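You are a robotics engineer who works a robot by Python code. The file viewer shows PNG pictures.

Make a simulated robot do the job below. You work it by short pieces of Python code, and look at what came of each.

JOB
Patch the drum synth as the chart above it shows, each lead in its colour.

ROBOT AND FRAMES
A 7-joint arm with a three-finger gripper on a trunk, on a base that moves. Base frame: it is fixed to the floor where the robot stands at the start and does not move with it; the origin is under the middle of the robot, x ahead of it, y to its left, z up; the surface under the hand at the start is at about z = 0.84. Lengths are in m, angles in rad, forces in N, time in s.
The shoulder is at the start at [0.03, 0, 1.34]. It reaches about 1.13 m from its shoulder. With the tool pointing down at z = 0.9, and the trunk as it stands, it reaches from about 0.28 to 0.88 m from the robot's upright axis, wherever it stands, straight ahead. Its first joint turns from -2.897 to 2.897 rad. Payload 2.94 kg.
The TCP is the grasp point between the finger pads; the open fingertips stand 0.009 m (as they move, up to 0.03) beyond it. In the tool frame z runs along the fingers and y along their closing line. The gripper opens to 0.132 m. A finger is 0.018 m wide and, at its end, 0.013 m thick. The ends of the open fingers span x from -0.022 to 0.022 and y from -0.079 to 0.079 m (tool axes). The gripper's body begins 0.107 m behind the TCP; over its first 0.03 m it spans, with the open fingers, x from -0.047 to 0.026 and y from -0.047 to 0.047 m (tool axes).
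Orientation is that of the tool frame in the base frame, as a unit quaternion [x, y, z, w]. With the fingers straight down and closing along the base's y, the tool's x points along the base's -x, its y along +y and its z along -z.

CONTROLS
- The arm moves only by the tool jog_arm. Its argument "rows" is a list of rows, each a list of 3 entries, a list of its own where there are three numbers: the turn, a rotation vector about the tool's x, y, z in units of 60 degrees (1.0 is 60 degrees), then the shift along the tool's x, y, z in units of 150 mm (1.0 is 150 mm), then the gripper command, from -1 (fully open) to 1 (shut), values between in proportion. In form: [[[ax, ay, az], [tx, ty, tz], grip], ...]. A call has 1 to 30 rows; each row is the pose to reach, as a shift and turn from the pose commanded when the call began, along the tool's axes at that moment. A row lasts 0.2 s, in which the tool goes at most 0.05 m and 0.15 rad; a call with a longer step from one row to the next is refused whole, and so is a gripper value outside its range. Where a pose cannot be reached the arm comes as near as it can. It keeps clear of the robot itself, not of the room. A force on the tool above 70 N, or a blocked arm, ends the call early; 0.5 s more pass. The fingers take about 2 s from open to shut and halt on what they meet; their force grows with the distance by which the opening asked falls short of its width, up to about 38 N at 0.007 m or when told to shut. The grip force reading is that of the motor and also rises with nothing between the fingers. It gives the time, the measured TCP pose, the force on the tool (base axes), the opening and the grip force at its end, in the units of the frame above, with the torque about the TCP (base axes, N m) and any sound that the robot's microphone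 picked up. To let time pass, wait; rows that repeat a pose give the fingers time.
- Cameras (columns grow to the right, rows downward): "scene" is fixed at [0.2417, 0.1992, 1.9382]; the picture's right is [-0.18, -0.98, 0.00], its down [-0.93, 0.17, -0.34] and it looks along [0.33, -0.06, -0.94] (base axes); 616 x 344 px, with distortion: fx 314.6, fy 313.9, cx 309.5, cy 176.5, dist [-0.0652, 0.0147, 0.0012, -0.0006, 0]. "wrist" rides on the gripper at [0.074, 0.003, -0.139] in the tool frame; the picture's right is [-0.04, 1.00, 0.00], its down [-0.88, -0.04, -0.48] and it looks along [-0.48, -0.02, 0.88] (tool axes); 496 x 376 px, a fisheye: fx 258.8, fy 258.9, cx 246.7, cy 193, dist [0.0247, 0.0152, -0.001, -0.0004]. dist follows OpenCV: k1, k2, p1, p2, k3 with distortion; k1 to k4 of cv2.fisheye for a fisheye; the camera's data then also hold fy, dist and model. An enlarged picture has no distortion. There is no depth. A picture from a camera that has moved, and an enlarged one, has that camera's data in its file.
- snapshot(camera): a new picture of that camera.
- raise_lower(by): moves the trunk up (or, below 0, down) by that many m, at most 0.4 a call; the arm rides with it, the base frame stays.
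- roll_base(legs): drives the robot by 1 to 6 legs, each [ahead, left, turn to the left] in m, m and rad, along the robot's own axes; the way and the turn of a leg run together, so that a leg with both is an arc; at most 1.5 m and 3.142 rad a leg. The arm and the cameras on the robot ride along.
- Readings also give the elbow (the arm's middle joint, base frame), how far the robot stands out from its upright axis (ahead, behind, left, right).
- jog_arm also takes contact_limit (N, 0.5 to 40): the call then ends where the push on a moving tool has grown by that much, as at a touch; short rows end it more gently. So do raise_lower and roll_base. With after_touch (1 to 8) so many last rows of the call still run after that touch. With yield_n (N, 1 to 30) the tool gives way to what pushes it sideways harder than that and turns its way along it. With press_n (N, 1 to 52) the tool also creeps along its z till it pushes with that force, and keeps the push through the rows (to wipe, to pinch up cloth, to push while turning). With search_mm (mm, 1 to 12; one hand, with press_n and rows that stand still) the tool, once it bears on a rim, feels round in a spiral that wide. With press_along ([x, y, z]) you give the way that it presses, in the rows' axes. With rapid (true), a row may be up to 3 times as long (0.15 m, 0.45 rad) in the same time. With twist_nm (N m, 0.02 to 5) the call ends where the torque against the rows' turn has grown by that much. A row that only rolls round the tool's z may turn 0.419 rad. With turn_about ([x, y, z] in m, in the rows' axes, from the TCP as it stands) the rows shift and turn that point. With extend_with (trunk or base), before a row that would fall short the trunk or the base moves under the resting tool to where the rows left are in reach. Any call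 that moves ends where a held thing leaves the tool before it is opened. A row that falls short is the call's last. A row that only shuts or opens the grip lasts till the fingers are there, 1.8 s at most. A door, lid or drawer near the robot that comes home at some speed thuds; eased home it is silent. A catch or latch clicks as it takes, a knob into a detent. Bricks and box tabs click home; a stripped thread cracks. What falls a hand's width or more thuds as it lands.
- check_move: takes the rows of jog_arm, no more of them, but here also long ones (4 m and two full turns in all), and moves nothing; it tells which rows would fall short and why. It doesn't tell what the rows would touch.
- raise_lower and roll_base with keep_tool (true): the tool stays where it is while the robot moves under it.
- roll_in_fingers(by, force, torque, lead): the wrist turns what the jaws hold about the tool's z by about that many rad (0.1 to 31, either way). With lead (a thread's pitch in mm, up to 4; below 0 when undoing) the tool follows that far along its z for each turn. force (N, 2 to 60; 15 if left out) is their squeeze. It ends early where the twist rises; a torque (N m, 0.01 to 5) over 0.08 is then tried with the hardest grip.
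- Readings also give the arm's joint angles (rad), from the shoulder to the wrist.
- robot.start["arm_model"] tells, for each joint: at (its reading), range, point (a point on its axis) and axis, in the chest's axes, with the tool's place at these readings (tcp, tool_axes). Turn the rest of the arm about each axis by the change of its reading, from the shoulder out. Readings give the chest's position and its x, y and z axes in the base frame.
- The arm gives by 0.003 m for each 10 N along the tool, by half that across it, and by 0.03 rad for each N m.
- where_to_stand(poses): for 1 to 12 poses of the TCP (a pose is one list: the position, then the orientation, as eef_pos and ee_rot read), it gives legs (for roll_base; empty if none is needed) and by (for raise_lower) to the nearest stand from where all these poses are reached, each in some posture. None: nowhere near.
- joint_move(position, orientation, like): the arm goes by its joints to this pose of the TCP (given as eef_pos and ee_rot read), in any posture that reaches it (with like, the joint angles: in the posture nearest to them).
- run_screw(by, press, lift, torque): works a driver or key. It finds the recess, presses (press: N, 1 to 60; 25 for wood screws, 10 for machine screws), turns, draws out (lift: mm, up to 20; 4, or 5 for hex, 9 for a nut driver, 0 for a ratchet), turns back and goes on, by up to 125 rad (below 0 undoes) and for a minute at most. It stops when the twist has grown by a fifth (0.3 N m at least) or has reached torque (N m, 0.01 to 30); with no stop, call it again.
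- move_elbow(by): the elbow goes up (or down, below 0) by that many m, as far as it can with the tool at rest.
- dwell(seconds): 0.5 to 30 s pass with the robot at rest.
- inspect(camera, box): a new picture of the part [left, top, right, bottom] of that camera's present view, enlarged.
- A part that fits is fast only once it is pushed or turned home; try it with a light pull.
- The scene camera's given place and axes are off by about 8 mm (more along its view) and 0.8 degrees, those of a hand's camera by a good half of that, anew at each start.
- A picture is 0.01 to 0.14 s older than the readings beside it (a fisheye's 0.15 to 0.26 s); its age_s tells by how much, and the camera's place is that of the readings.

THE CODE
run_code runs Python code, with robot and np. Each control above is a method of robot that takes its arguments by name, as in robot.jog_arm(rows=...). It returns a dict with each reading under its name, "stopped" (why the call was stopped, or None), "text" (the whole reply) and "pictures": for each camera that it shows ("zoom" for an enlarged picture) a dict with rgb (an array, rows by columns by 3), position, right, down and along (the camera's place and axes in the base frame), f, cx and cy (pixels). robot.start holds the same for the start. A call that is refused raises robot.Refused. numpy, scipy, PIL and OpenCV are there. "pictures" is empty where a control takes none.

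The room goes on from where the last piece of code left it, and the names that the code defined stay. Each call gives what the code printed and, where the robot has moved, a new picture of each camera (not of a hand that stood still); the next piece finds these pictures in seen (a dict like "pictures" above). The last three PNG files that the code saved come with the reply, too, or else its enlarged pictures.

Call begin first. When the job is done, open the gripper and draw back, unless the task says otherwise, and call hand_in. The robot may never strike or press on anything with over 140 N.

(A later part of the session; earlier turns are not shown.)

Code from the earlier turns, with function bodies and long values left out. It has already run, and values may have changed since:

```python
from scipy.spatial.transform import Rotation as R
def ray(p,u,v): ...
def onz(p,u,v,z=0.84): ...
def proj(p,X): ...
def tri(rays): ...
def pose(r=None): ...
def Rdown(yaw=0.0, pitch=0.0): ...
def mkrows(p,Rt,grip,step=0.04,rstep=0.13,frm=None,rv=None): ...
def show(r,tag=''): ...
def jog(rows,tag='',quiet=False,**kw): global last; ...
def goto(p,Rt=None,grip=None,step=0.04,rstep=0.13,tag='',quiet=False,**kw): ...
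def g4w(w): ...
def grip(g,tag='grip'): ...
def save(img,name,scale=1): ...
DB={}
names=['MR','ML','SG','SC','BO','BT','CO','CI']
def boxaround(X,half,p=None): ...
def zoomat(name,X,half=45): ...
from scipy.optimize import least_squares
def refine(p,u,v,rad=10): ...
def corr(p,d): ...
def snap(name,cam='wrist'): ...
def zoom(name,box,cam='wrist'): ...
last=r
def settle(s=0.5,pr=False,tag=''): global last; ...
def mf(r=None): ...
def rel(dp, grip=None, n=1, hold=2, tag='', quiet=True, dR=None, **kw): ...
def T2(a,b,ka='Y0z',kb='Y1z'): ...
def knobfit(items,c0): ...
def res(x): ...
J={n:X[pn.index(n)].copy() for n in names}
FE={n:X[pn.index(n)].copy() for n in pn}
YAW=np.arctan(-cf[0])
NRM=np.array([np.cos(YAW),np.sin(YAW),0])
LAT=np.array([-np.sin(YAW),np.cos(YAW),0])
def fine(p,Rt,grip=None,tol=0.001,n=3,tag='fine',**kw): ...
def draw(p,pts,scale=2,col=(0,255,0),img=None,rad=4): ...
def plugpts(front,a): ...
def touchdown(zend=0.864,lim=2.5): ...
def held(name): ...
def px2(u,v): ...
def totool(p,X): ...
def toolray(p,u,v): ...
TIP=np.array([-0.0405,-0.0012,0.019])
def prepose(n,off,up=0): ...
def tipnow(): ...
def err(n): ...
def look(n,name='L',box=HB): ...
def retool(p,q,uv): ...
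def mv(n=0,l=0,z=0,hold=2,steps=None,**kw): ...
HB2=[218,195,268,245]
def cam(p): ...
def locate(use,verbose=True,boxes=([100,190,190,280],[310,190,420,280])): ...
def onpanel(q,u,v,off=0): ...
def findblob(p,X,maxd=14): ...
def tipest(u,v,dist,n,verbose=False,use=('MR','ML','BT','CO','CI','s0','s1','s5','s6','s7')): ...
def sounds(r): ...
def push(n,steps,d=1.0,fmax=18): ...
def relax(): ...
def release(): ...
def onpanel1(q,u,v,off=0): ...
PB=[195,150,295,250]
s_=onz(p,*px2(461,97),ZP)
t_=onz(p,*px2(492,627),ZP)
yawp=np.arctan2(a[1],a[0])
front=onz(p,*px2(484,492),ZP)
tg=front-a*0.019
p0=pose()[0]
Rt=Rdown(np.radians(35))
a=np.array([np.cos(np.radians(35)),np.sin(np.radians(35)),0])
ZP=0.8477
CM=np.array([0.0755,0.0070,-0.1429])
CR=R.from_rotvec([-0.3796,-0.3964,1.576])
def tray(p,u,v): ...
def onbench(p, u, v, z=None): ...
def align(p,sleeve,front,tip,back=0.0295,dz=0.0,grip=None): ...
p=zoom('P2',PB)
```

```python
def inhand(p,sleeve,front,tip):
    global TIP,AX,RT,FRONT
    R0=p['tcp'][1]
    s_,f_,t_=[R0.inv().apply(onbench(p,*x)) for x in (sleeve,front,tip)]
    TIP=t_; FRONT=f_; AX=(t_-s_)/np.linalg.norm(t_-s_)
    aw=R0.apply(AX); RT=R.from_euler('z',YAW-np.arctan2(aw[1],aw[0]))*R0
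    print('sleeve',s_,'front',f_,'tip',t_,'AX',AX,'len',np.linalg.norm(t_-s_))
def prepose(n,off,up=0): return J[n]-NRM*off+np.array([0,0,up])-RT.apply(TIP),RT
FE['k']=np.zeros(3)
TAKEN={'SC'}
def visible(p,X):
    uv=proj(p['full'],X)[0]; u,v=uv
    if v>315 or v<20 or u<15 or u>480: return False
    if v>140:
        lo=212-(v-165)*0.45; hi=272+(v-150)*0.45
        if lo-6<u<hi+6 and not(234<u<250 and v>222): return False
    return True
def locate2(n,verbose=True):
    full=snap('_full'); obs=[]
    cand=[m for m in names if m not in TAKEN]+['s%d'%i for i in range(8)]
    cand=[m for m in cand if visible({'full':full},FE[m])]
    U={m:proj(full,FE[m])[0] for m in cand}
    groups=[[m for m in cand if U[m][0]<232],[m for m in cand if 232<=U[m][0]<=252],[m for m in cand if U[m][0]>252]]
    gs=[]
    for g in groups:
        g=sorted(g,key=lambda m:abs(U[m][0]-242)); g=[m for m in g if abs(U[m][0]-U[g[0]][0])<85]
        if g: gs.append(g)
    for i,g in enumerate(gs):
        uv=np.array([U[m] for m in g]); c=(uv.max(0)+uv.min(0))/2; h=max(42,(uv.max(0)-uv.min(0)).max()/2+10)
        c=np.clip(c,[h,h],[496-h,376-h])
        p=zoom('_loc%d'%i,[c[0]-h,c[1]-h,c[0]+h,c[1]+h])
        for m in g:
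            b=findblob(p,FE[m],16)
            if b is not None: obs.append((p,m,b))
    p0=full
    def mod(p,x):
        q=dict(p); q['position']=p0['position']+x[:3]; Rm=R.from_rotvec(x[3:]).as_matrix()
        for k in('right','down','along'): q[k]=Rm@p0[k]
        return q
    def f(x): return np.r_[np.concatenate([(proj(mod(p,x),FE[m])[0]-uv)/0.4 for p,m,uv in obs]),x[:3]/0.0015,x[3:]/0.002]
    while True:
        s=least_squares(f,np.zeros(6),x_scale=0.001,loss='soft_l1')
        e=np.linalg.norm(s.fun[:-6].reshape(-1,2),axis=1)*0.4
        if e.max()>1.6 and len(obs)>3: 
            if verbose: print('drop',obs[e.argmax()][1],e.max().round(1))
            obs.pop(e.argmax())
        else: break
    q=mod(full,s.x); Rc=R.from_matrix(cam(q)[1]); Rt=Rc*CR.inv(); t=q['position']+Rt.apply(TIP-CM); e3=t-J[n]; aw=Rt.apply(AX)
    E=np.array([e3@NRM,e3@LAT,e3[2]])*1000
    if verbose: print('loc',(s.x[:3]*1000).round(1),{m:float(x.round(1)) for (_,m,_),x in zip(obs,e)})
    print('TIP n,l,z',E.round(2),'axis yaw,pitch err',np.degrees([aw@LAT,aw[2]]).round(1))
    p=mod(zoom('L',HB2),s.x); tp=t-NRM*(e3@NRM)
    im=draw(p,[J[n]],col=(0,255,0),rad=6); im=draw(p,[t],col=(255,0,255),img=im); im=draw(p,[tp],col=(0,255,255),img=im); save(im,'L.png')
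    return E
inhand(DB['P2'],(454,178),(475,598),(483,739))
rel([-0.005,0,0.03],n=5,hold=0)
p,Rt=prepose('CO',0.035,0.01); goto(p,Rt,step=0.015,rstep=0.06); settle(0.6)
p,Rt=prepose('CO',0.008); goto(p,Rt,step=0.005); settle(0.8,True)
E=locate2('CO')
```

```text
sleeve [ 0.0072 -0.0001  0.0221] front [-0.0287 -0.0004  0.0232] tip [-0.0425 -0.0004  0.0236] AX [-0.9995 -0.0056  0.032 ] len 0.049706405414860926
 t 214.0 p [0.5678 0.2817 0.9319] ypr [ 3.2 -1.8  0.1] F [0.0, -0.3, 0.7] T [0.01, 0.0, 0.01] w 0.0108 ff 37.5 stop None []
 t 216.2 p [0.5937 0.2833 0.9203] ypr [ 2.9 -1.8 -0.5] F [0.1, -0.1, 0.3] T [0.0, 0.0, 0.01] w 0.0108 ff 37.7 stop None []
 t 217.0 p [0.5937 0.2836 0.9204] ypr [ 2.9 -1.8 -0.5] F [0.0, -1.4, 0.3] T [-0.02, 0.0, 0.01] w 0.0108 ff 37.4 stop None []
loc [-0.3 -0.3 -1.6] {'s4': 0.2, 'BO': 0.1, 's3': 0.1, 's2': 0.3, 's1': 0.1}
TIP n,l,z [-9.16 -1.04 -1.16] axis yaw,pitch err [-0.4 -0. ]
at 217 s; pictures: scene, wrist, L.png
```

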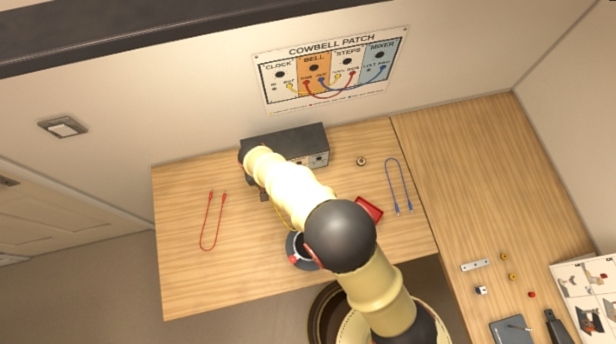

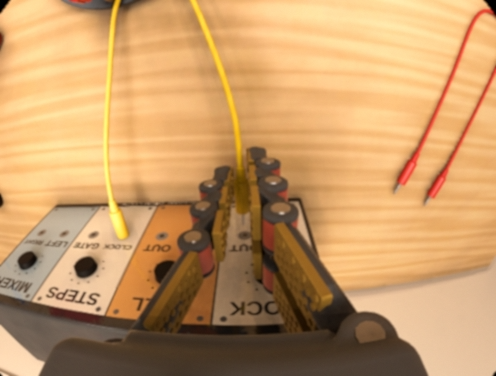

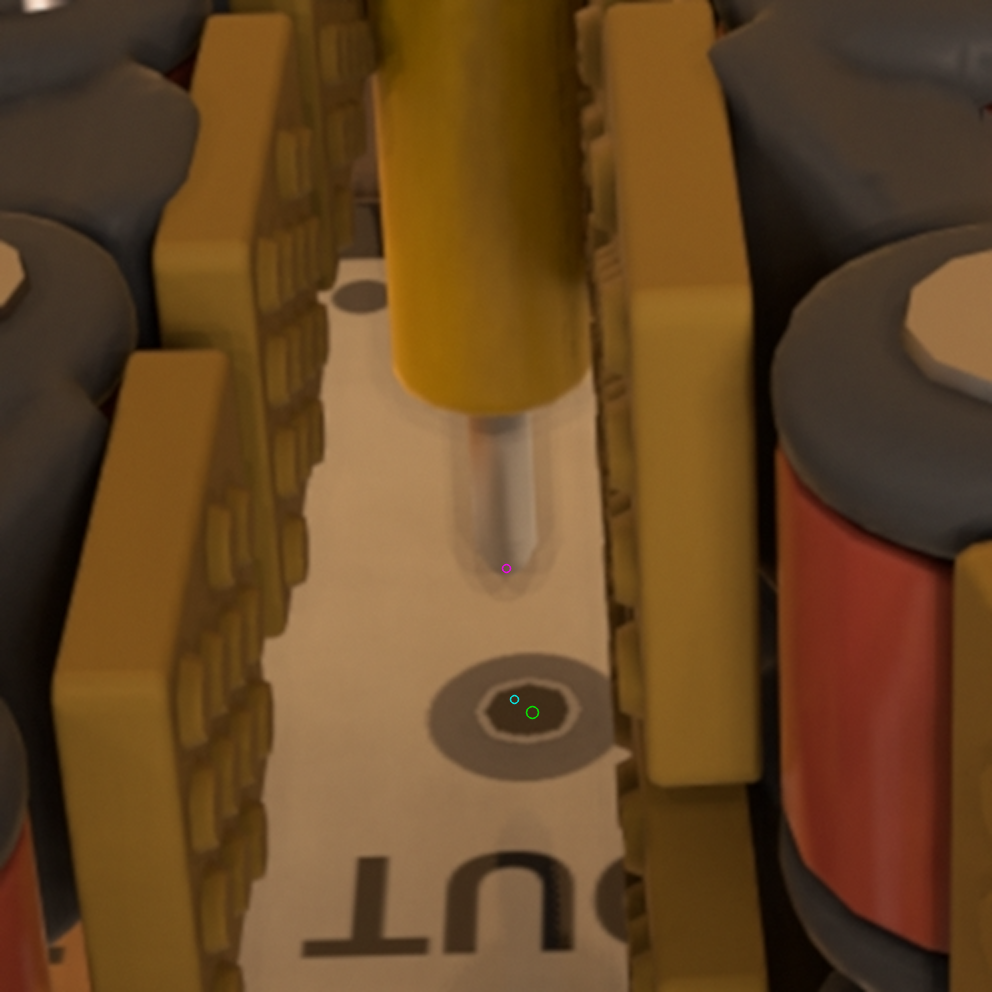

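```python
mv(6.5,0.9,1.1); settle(0.6,True); E=locate2('CO')
```

```text
t 218.8 p [0.5987 0.2863 0.9218] ypr [ 2.9 -1.8 -0.5] F [-0.8, -0.5, -0.8] T [-0.02, 0.01, -0.02] w 0.0108 ff 37.4 stop None []
loc [-0.6  0.7  0.3] {'s4': 0.2, 's3': 0.2, 's2': 0.1, 's1': 0.1}
TIP n,l,z [-3.41  0.72 -0.18] axis yaw,pitch err [-0.4 -0. ]
at 219 s; pictures: scene, wrist, L.png
```

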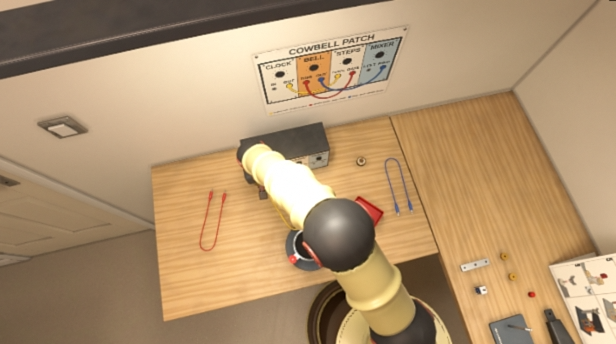

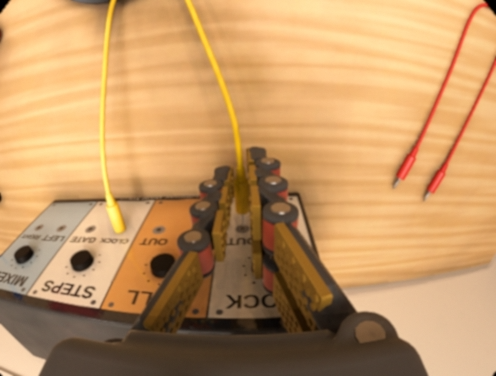

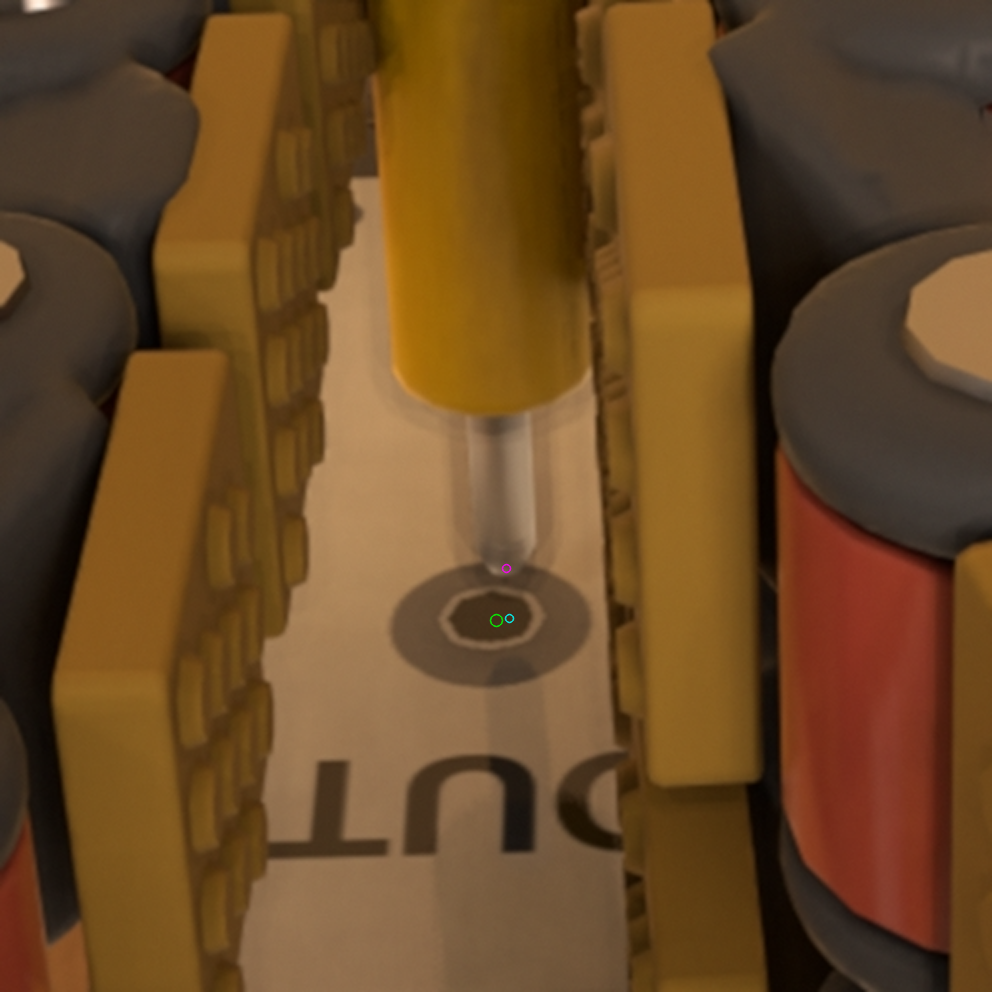

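```python
mv(1.2,-0.9,0); settle(0.6,True); E=locate2('CO')
```

```text
t 220.1 p [0.6017 0.2862 0.9228] ypr [ 2.9 -1.8 -0.5] F [-0.5, 0.6, 1.0] T [0.0, 0.0, -0.01] w 0.0108 ff 38.5 stop None []
loc [-0.7  0.5 -0.1] {'s4': 0.2, 'BO': 0.2, 's3': 0.2, 's2': 0.1, 's1': 0.2}
TIP n,l,z [-1.91 -0.47  0.23] axis yaw,pitch err [-0.4 -0.1]
at 220 s; pictures: scene, wrist, L.png
```

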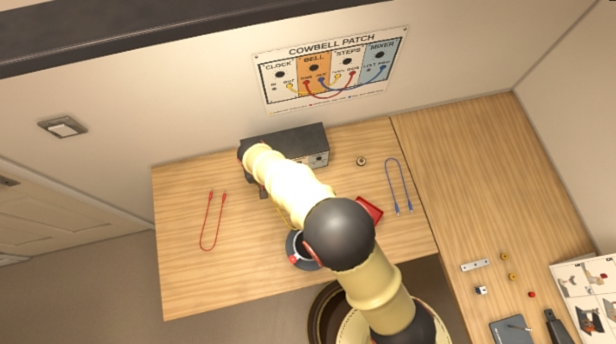

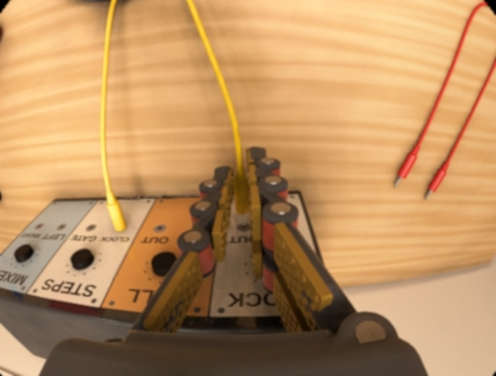

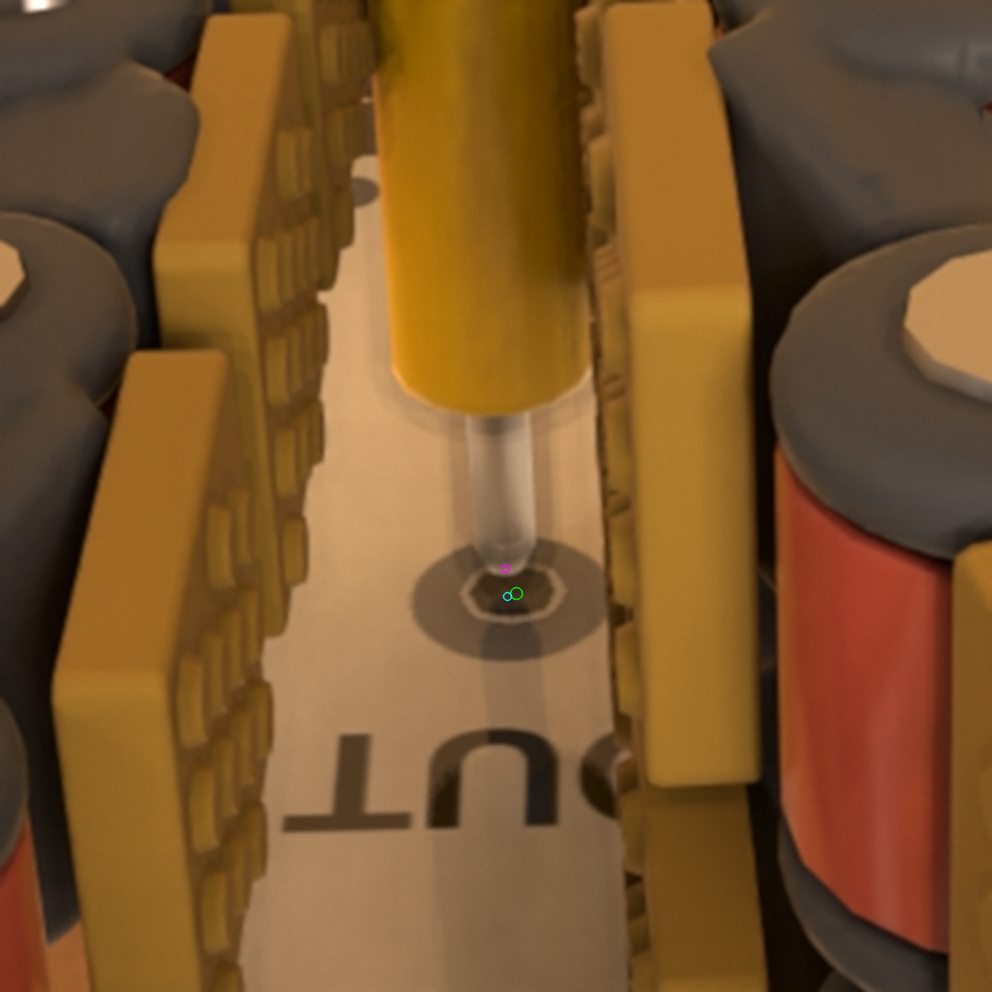

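```python
r=mv(7,0.2,-0.1,hold=0,steps=14,contact_limit=5); settle(0.5,True); print(mf()); E=locate2('CO')
```

```text
t 223.6 p [0.6068 0.2855 0.9231] ypr [ 3.1 -1.6 -0.5] F [-3.7, 2.1, 1.0] T [0.06, 0.01, 0.09] w 0.0108 ff 38.0 stop None []
[-3.75  1.49  1.73]
drop SG 2.5
loc [-0.8  0.4 -0.7] {'s4': 0.1, 's3': 0.3, 's2': 0.1, 's1': 0.1}
TIP n,l,z [4.05 0.15 0.67] axis yaw,pitch err [-0.3 -0.2]
at 224 s; pictures: scene, wrist, L.png
```

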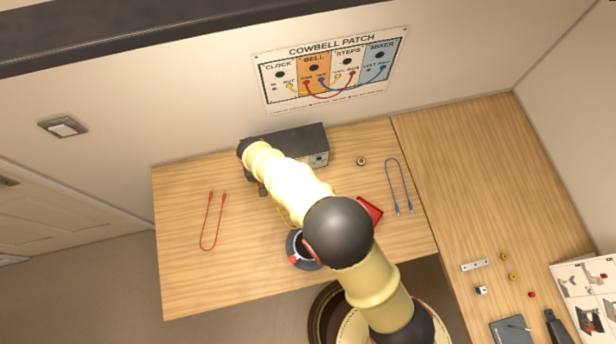

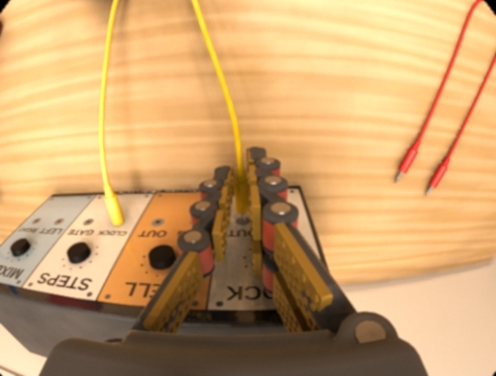

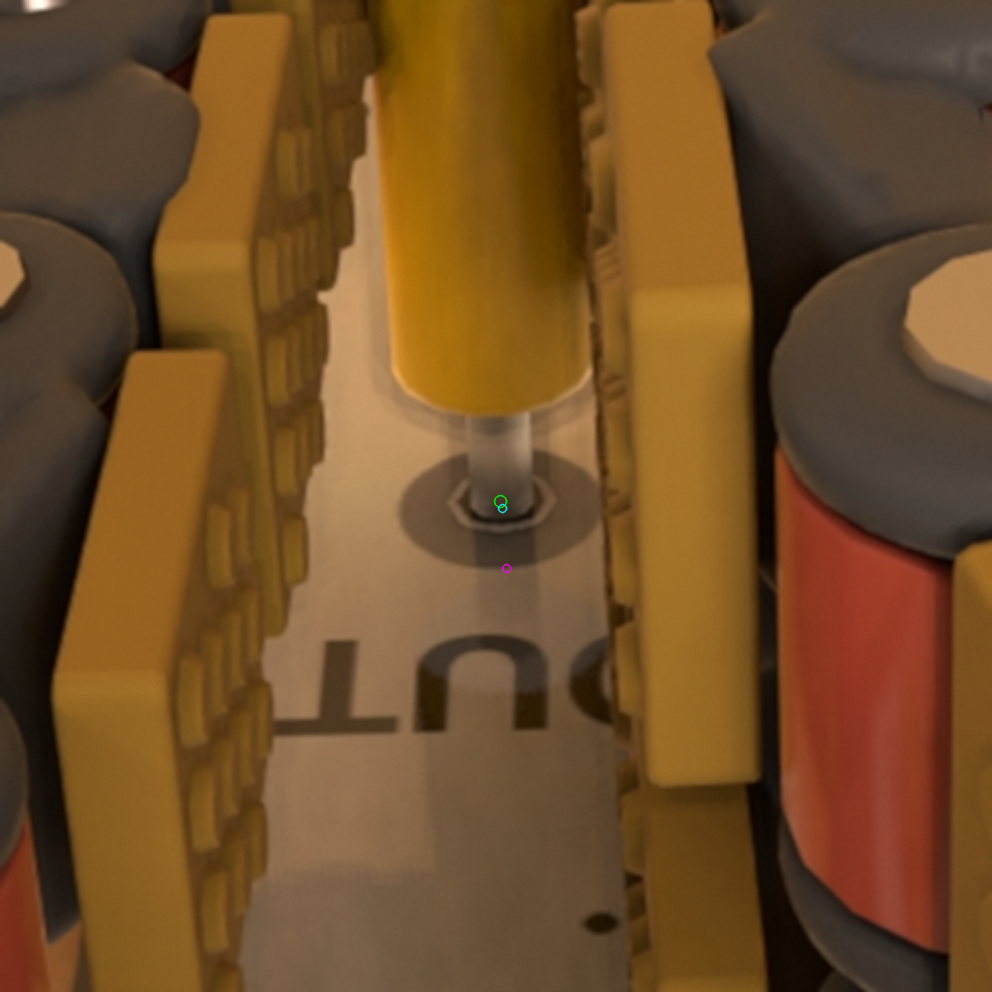

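```python
def push(n,steps=16,d=1.0,fmax=19):
    snapped=None
    for i in range(steps):
        f=mf()
        mv(d,np.clip((f@LAT)*0.06,-.2,.2),np.clip(f[2]*0.06,-.2,.2),hold=3); f=mf(); s=sounds(last)
        print(i,err(n).round(1),'F',np.round([f@NRM,f@LAT,f[2]],1),s)
        if any('snap' in x or 'click' in x for x in s): snapped=i
        if snapped is not None and (i>=snapped+1 and -(f@NRM)>8 or i>=snapped+4): break
        if -(f@NRM)>fmax or abs(f@LAT)>8 or abs(f[2])>8 or last['stopped']: break
    return snapped
sn=push('CO'); E=locate2('CO')
```

```text
0 [ 6.5 -0.1  0.1] F [-3.9  1.7  3.1] []
1 [7.  0.6 0.1] F [-3.   1.9  1.8] []
2 [7.  0.6 0.1] F [-2.6  2.   1.4] []
3 [7.5 0.7 0.1] F [-3.6  0.1  1.8] []
4 [ 8.3 -0.2  1.2] F [-4.2 -0.2  2.3] []
5 [9.6 0.1 0.1] F [-6.7 -0.3  2.2] []
6 [10.1 -0.   0.4] F [-9.  -0.   2.6] []
7 [10.4  0.1  0.2] F [-10.3   0.2   2.7] []
8 [11.6  0.7  0.6] F [-11.7   0.9   2.1] []
9 [11.8  0.7  0.6] F [-12.    1.    1.8] []
10 [12.9 -0.1  1.1] F [-8.8  1.2  1.3] ['heard: snap']
11 [13.  -0.   1.1] F [-8.7  0.2  1. ] []
drop SG 3.5
loc [-0.1  0.9  0.6] {'s4': 0.3, 'BO': 0.2, 's3': 0.2, 's2': 0.1, 's1': 0.2}
TIP n,l,z [12.72  0.04  0.29] axis yaw,pitch err [-0.4 -0.7]
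at 234 s; pictures: scene, wrist, L.png
```

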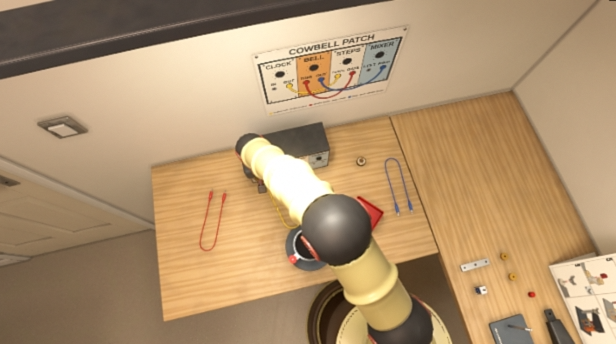

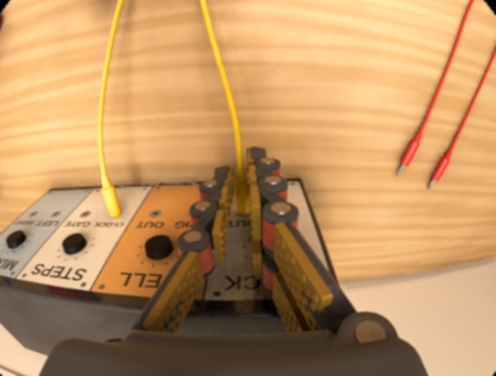

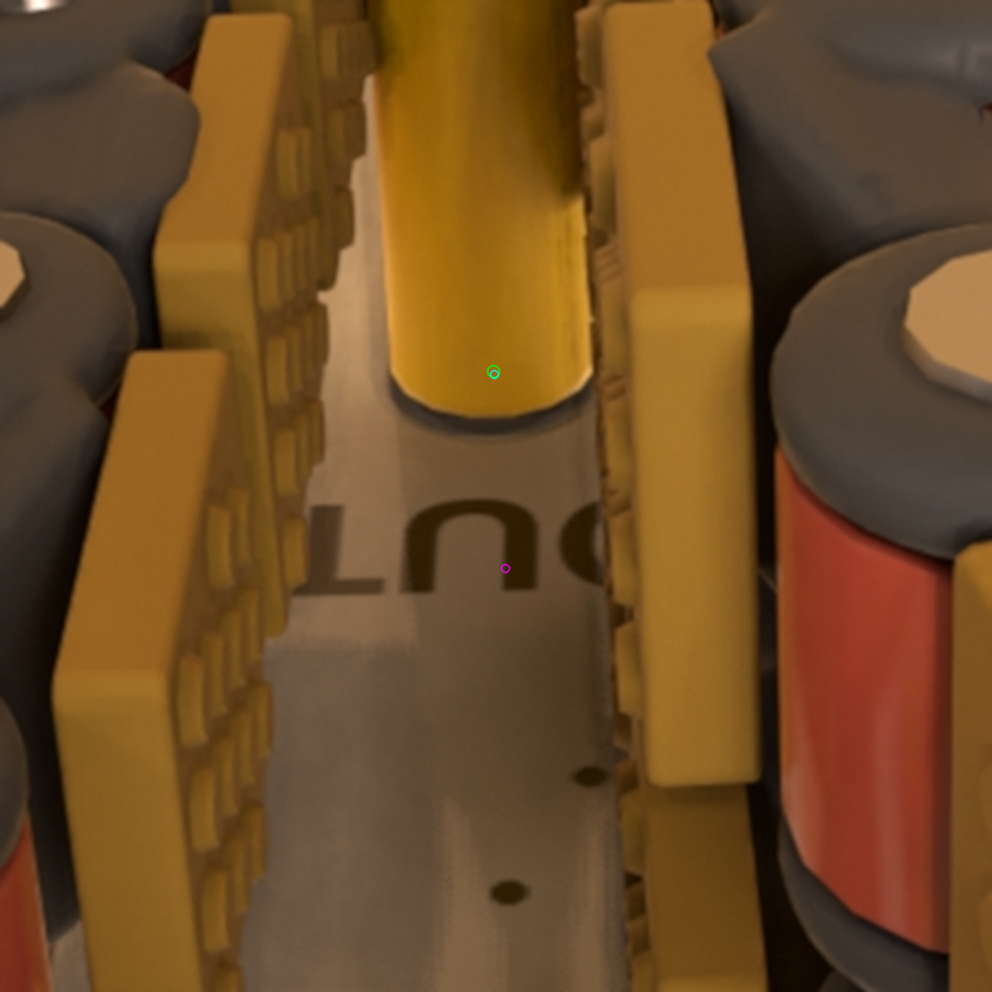

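```python
for i in range(3):
    mv(0.8,0,0,hold=3); f=mf(); print(np.round([f@NRM,f@LAT,f[2]],1),sounds(last))
    if -(f@NRM)>11.5: break
E=locate2('CO')
```

```text
[-9.   1.   1.3] []
[-10.5   1.    2. ] []
[-13.6   1.8   3. ] []
drop s4 21.7
drop SG 3.4
loc [-2.2  0.5  0.3] {'BO': 0.0, 's3': 0.1, 's2': 0.0, 's1': 0.1}
TIP n,l,z [14.05 -0.31 -0.26] axis yaw,pitch err [-0.3 -0.8]
at 237 s; pictures: scene, wrist, L.png
```

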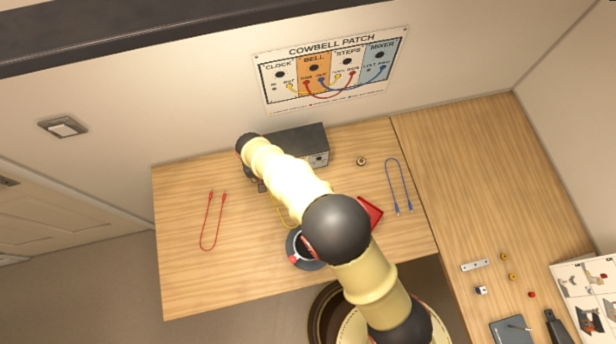

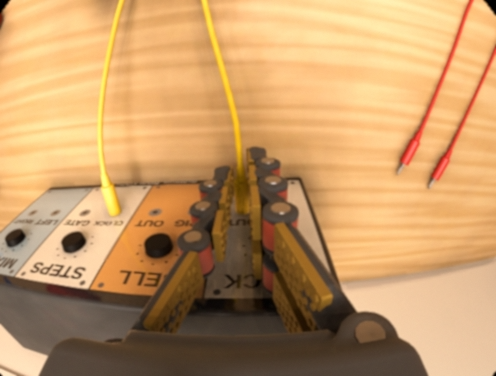

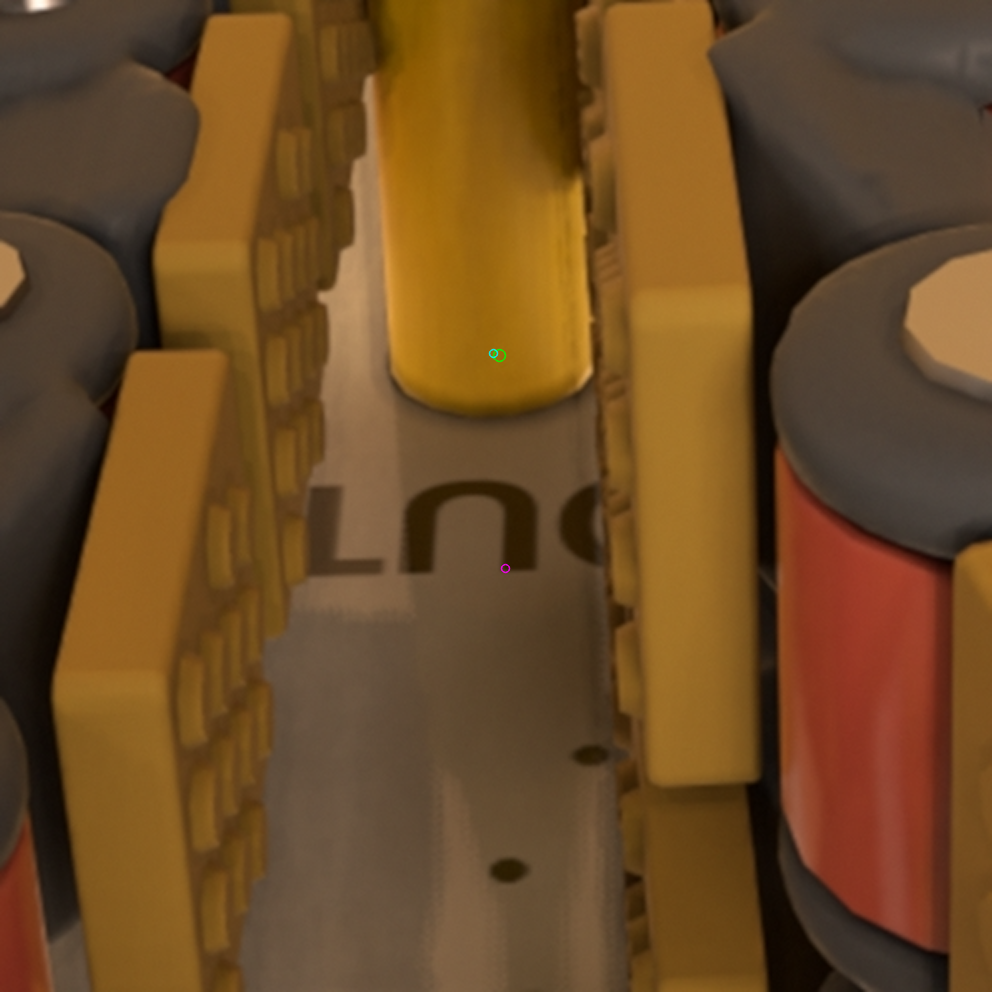

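```python
TAKEN.add('CO')
relax(); release(); 
goto([0.56,0.23,1.0],Rdown(YAW),grip=g4w(0.12),quiet=True); settle(0.8,True)
zoomat('R1z',[J['SC'],J['CO'],J['SC']-NRM*0.05],half=60); save(DB['R1z']['rgb'],'a.png',1.5)
goto([0.56,-0.10,1.05],Rdown(0),quiet=True); settle(0.8,True)
zoom('S1',[190,120,340,270],'scene'); save(DB['S1']['rgb'],'b.png',2)
snap('BL0')
```

```text
relax [-10.    0.8   2.2] []
relax [-6.9  0.3 -0.8] []
relax [-4.1 -0.3 -2. ] []
relax [-2.3 -1.6 -3. ] []
relax [-2.4 -0.2 -2.6] []
relax [-0.6 -0.1 -3. ] []
grip t 243.9 p [0.6161 0.2859 0.9238] ypr [ 3.  -1.8 -0.3] F [0.5, -0.1, 0.4] T [-0.03, 0.02, -0.02] w 0.0184 ff 0.1 stop None []
 t 249.6 p [0.5581 0.2311 0.998 ] ypr [ 3.1  0.  -0.3] F [0.3, 0.2, 1.0] T [0.02, -0.01, 0.01] w 0.1196 ff 0.0 stop None []
 t 253.3 p [ 0.5601 -0.1022  1.0486] ypr [0.2 0.1 0.2] F [-0.5, 0.3, 0.2] T [-0.02, 0.02, 0.05] w 0.1196 ff 0.2 stop None []
at 253 s; pictures: scene, wrist, a.png, b.png
```

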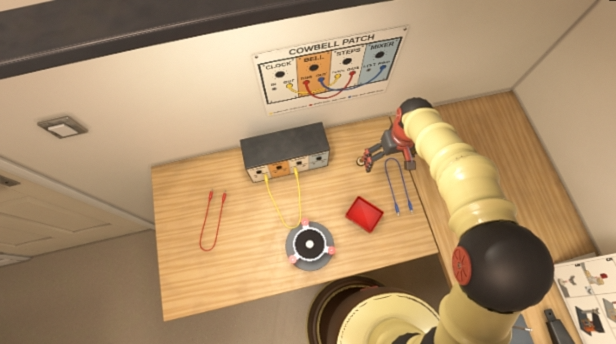

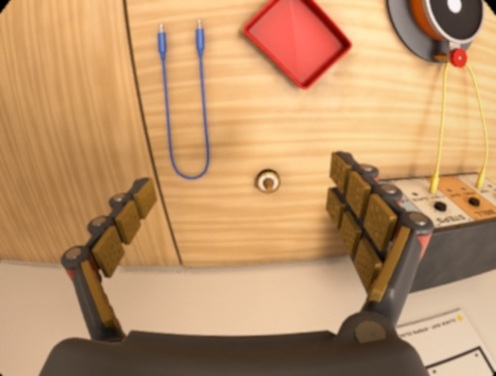

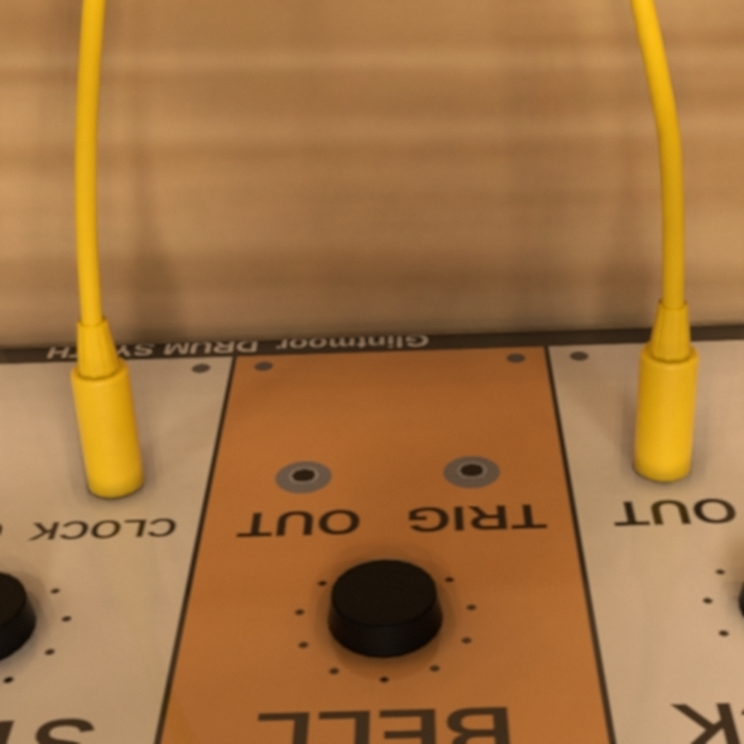

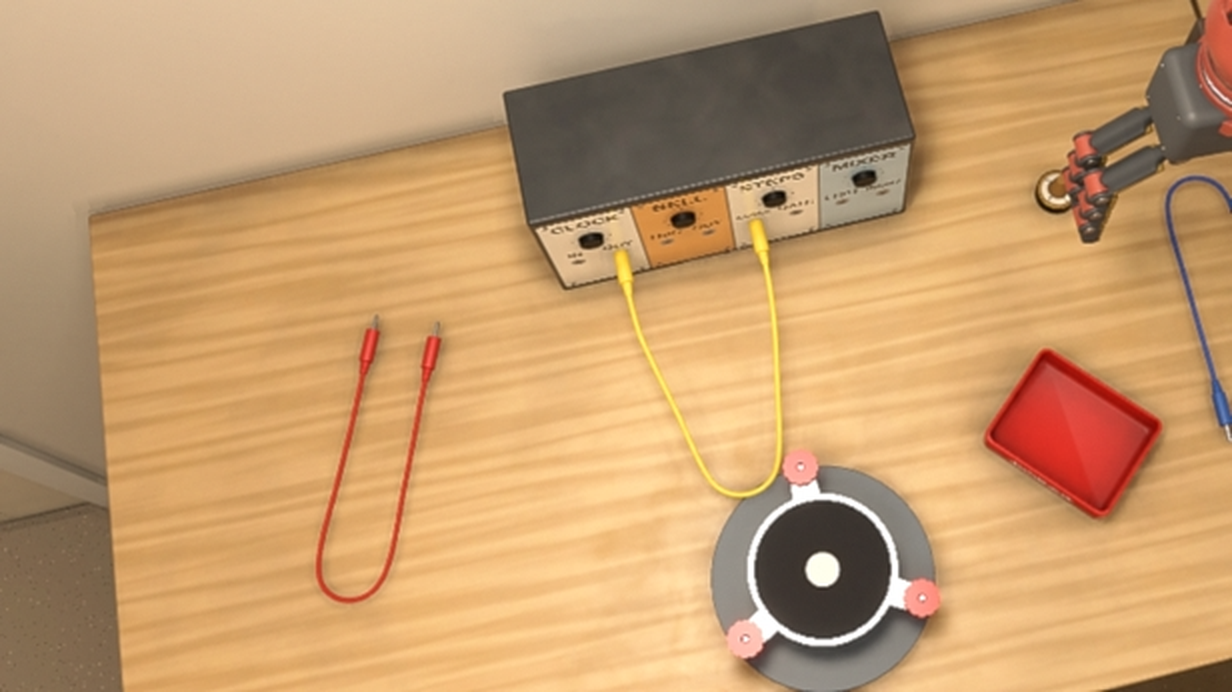

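```python
p=DB['BL0']
for nm,uv in dict(b2tip=(162,24),b2front=(162,33),b2sleeve=(164,58),b1tip=(199,20),b1sleeve=(201,56),U=(190,179),seam=(129,35),trayR=(244,32),trayF=(304,88),trayL=(352,44)).items(): print(nm,onz(p,*uv,ZP))
goto([0.48,-0.20,1.02],Rdown(np.radians(-90)),grip=g4w(0.06),quiet=True)
goto([0.47,-0.205,0.98],Rdown(np.radians(-178),np.radians(2)),grip=g4w(0.03),quiet=True); settle(0.6); print(last['joint angles'])
goto([0.465,-0.206,0.90],Rdown(np.radians(-178),np.radians(2)),grip=g4w(0.026),step=0.02,quiet=True); settle(0.8,True)
p=zoom('P0',[190,125,300,235]); save(p['rgb'],'a.png',2)
```

```text
b2tip [ 0.4215 -0.2013  0.8477]
b2front [ 0.4334 -0.2022  0.8477]
b2sleeve [ 0.4668 -0.2024  0.8477]
b1tip [ 0.4225 -0.1532  0.8477]
b1sleeve [ 0.4697 -0.1535  0.8477]
U [ 0.6419 -0.1863  0.8477]
seam [ 0.4282 -0.2482  0.8477]
trayR [ 0.4423 -0.0979  0.8477]
trayF [ 0.516  -0.0223  0.8477]
trayL [0.4538 0.0426 0.8477]
[0.428, 0.168, 0.389, 1.881, -0.026, 0.73, 2.7]
 t 262.3 p [ 0.4667 -0.206   0.9018] ypr [-177.9   -2.1    0.2] F [-0.2, 0.1, 0.1] T [-0.03, -0.02, 0.01] w 0.0258 ff 0.1 stop None []
at 262 s; pictures: scene, wrist, a.png
```

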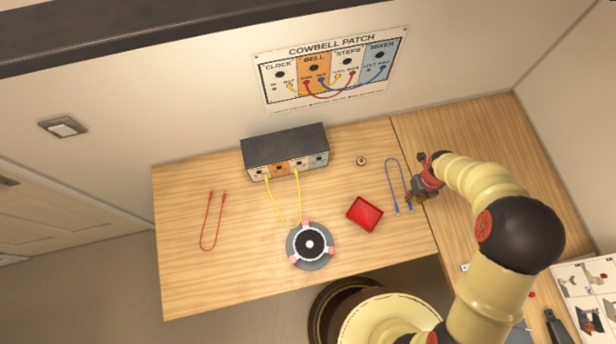

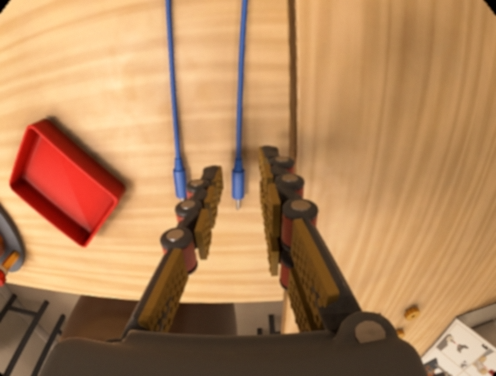

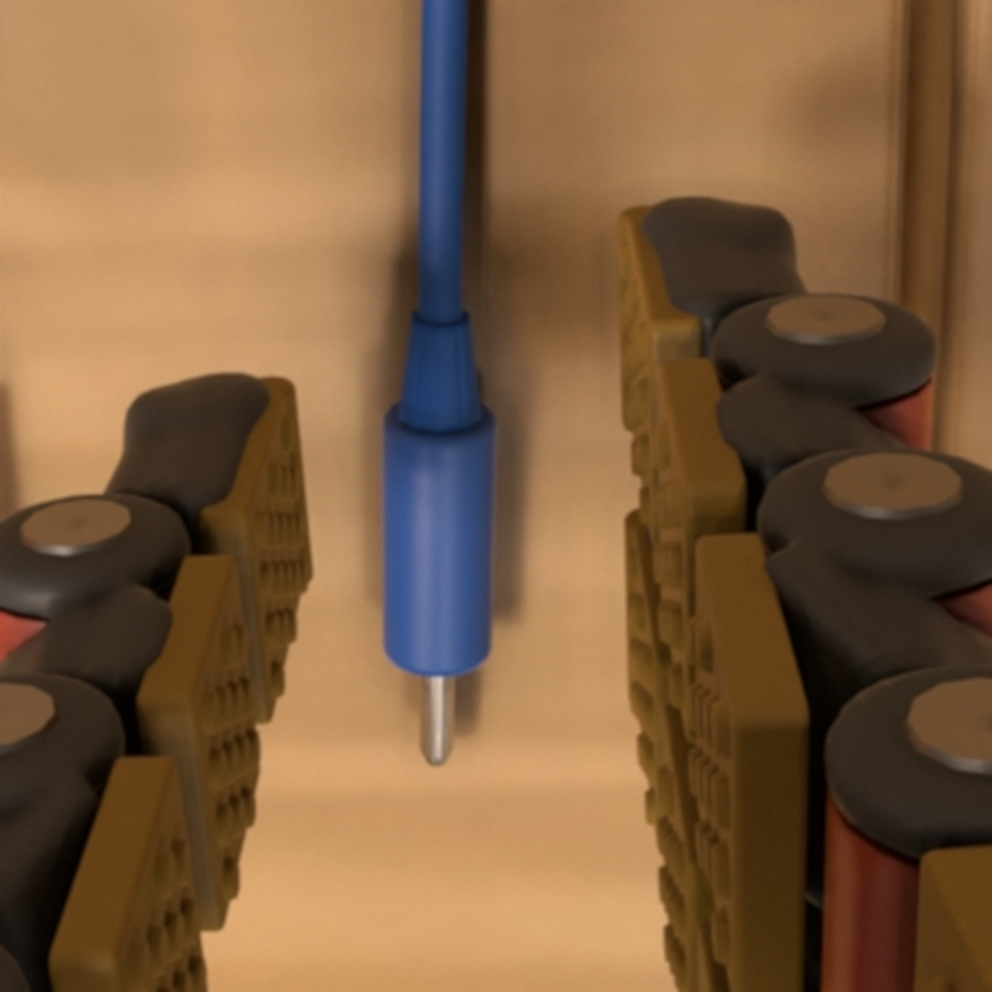

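```python
align(p,(441,317),(437,648),(436,763),dz=-0.016)
touchdown(); rel([0,0,0.0005],hold=2); show(last)
p=zoom('P1',PB); save(p['rgb'],'a.png',2)
```

```text
len 0.0498 0.0358 dyaw -3.8 shift [ -6.    2.8 -16. ]
 t 266.8 p [ 0.4594 -0.2036  0.8706] ypr [178.5  -1.9   0. ] F [-0.6, 0.2, 0.4] T [-0.02, 0.0, -0.01] w 0.0258 ff 0.1 stop stopped in row 6: the force on the tool changed by as much as was asked; the commanded pose now lies on the row's line, as far along as the tool got []
 t 267.4 p [ 0.4594 -0.2036  0.8707] ypr [178.5  -1.9  -0.1] F [-0.3, 0.6, 0.5] T [0.0, 0.0, 0.01] w 0.0258 ff 0.1 stop None []
at 267 s; pictures: scene, wrist, a.png
```

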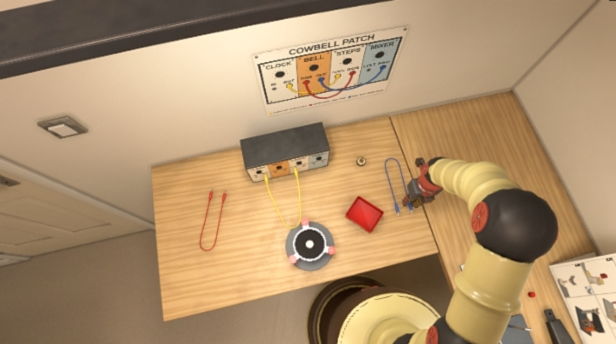

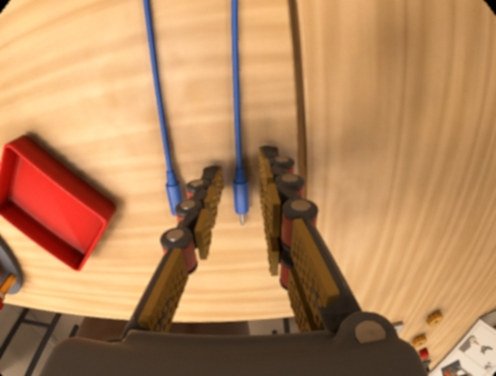

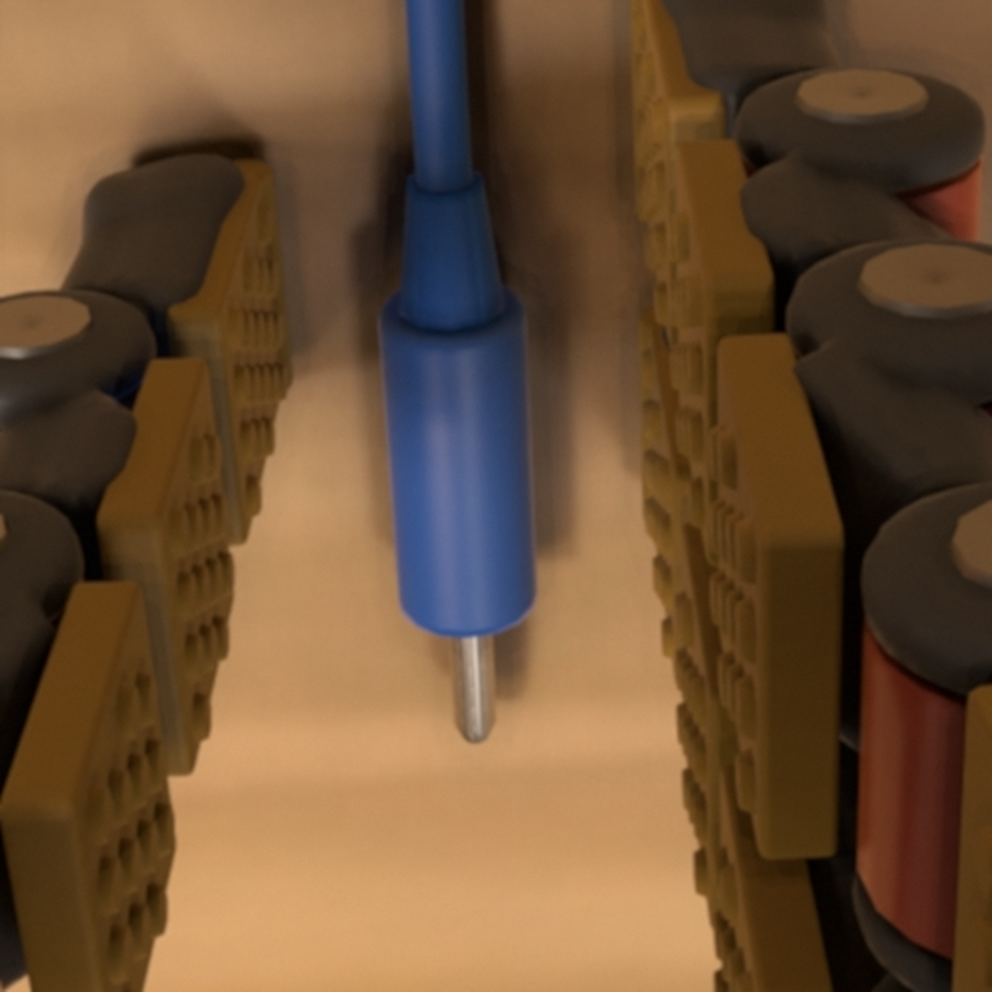

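```python
grip(g4w(0.015)); grip(1.0); settle(0.5,True)
p=zoom('P2',PB); save(p['rgb'],'a.png',2)
```

```text
grip t 268.6 p [ 0.4595 -0.2031  0.8711] ypr [178.5  -2.2  -0.1] F [-0.4, 0.7, 0.0] T [0.03, 0.01, -0.03] w 0.0151 ff 0.0 stop None []
grip t 270.0 p [ 0.459  -0.2025  0.8707] ypr [178.4  -2.2  -0.2] F [1.0, 0.0, 0.4] T [-0.02, 0.03, 0.02] w 0.0108 ff 37.8 stop None []
 t 270.5 p [ 0.459  -0.2025  0.8707] ypr [178.4  -2.2  -0.2] F [0.8, 0.1, 0.5] T [-0.01, 0.0, -0.01] w 0.0108 ff 38.8 stop None []
at 271 s; pictures: scene, wrist, a.png
```

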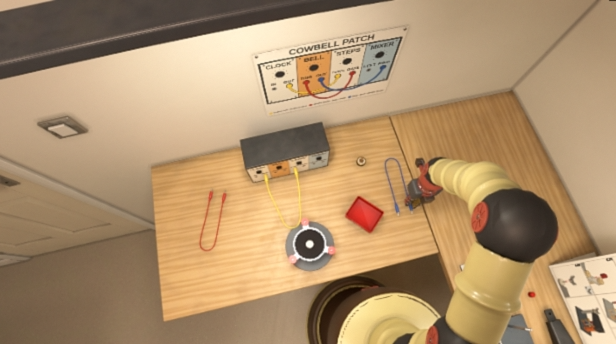

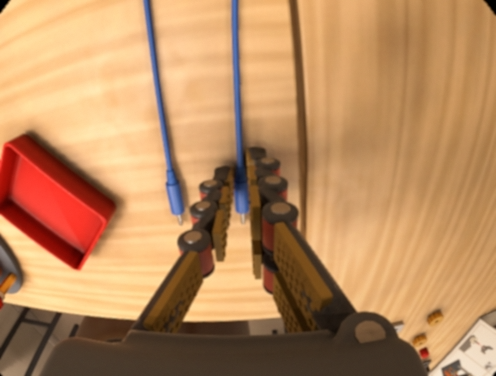

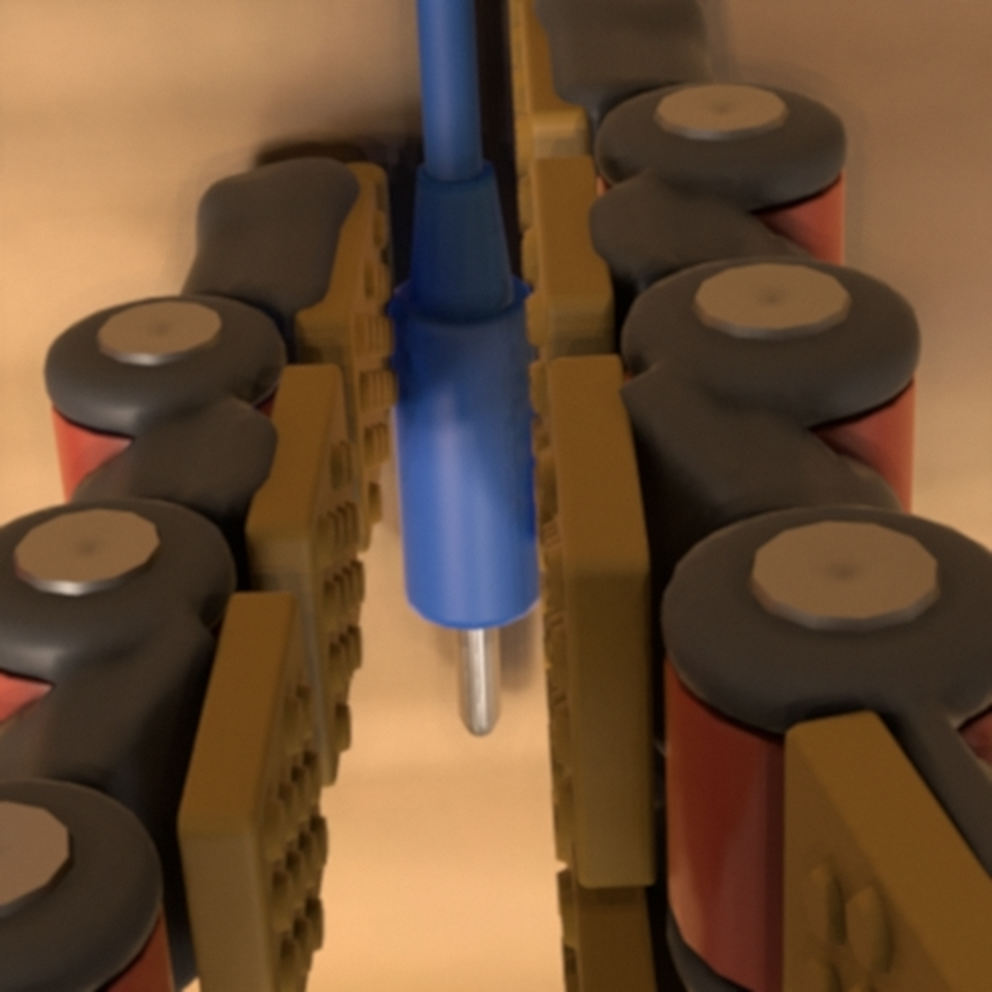

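```python
inhand(DB['P2'],(455,170),(472,590),(480,732))
rel([0,0,0.03],n=4,hold=0)
goto([0.48,-0.215,1.08],step=0.02); settle(0.8)
zoom('S1',[330,110,480,240],'scene'); save(DB['S1']['rgb'],'b.png',1.5)
```

```text
sleeve [ 0.0077 -0.      0.0222] front [-0.0282 -0.0006  0.0236] tip [-0.0421 -0.0006  0.0241] AX [-0.9992 -0.0122  0.0381] len 0.049898477005984
 t 274.2 p [ 0.4795 -0.2149  1.0807] ypr [178.5  -2.2  -0.1] F [-0.1, 0.6, -0.2] T [-0.02, 0.01, -0.01] w 0.0108 ff 37.3 stop None []
at 275 s; pictures: scene, wrist, b.png
```

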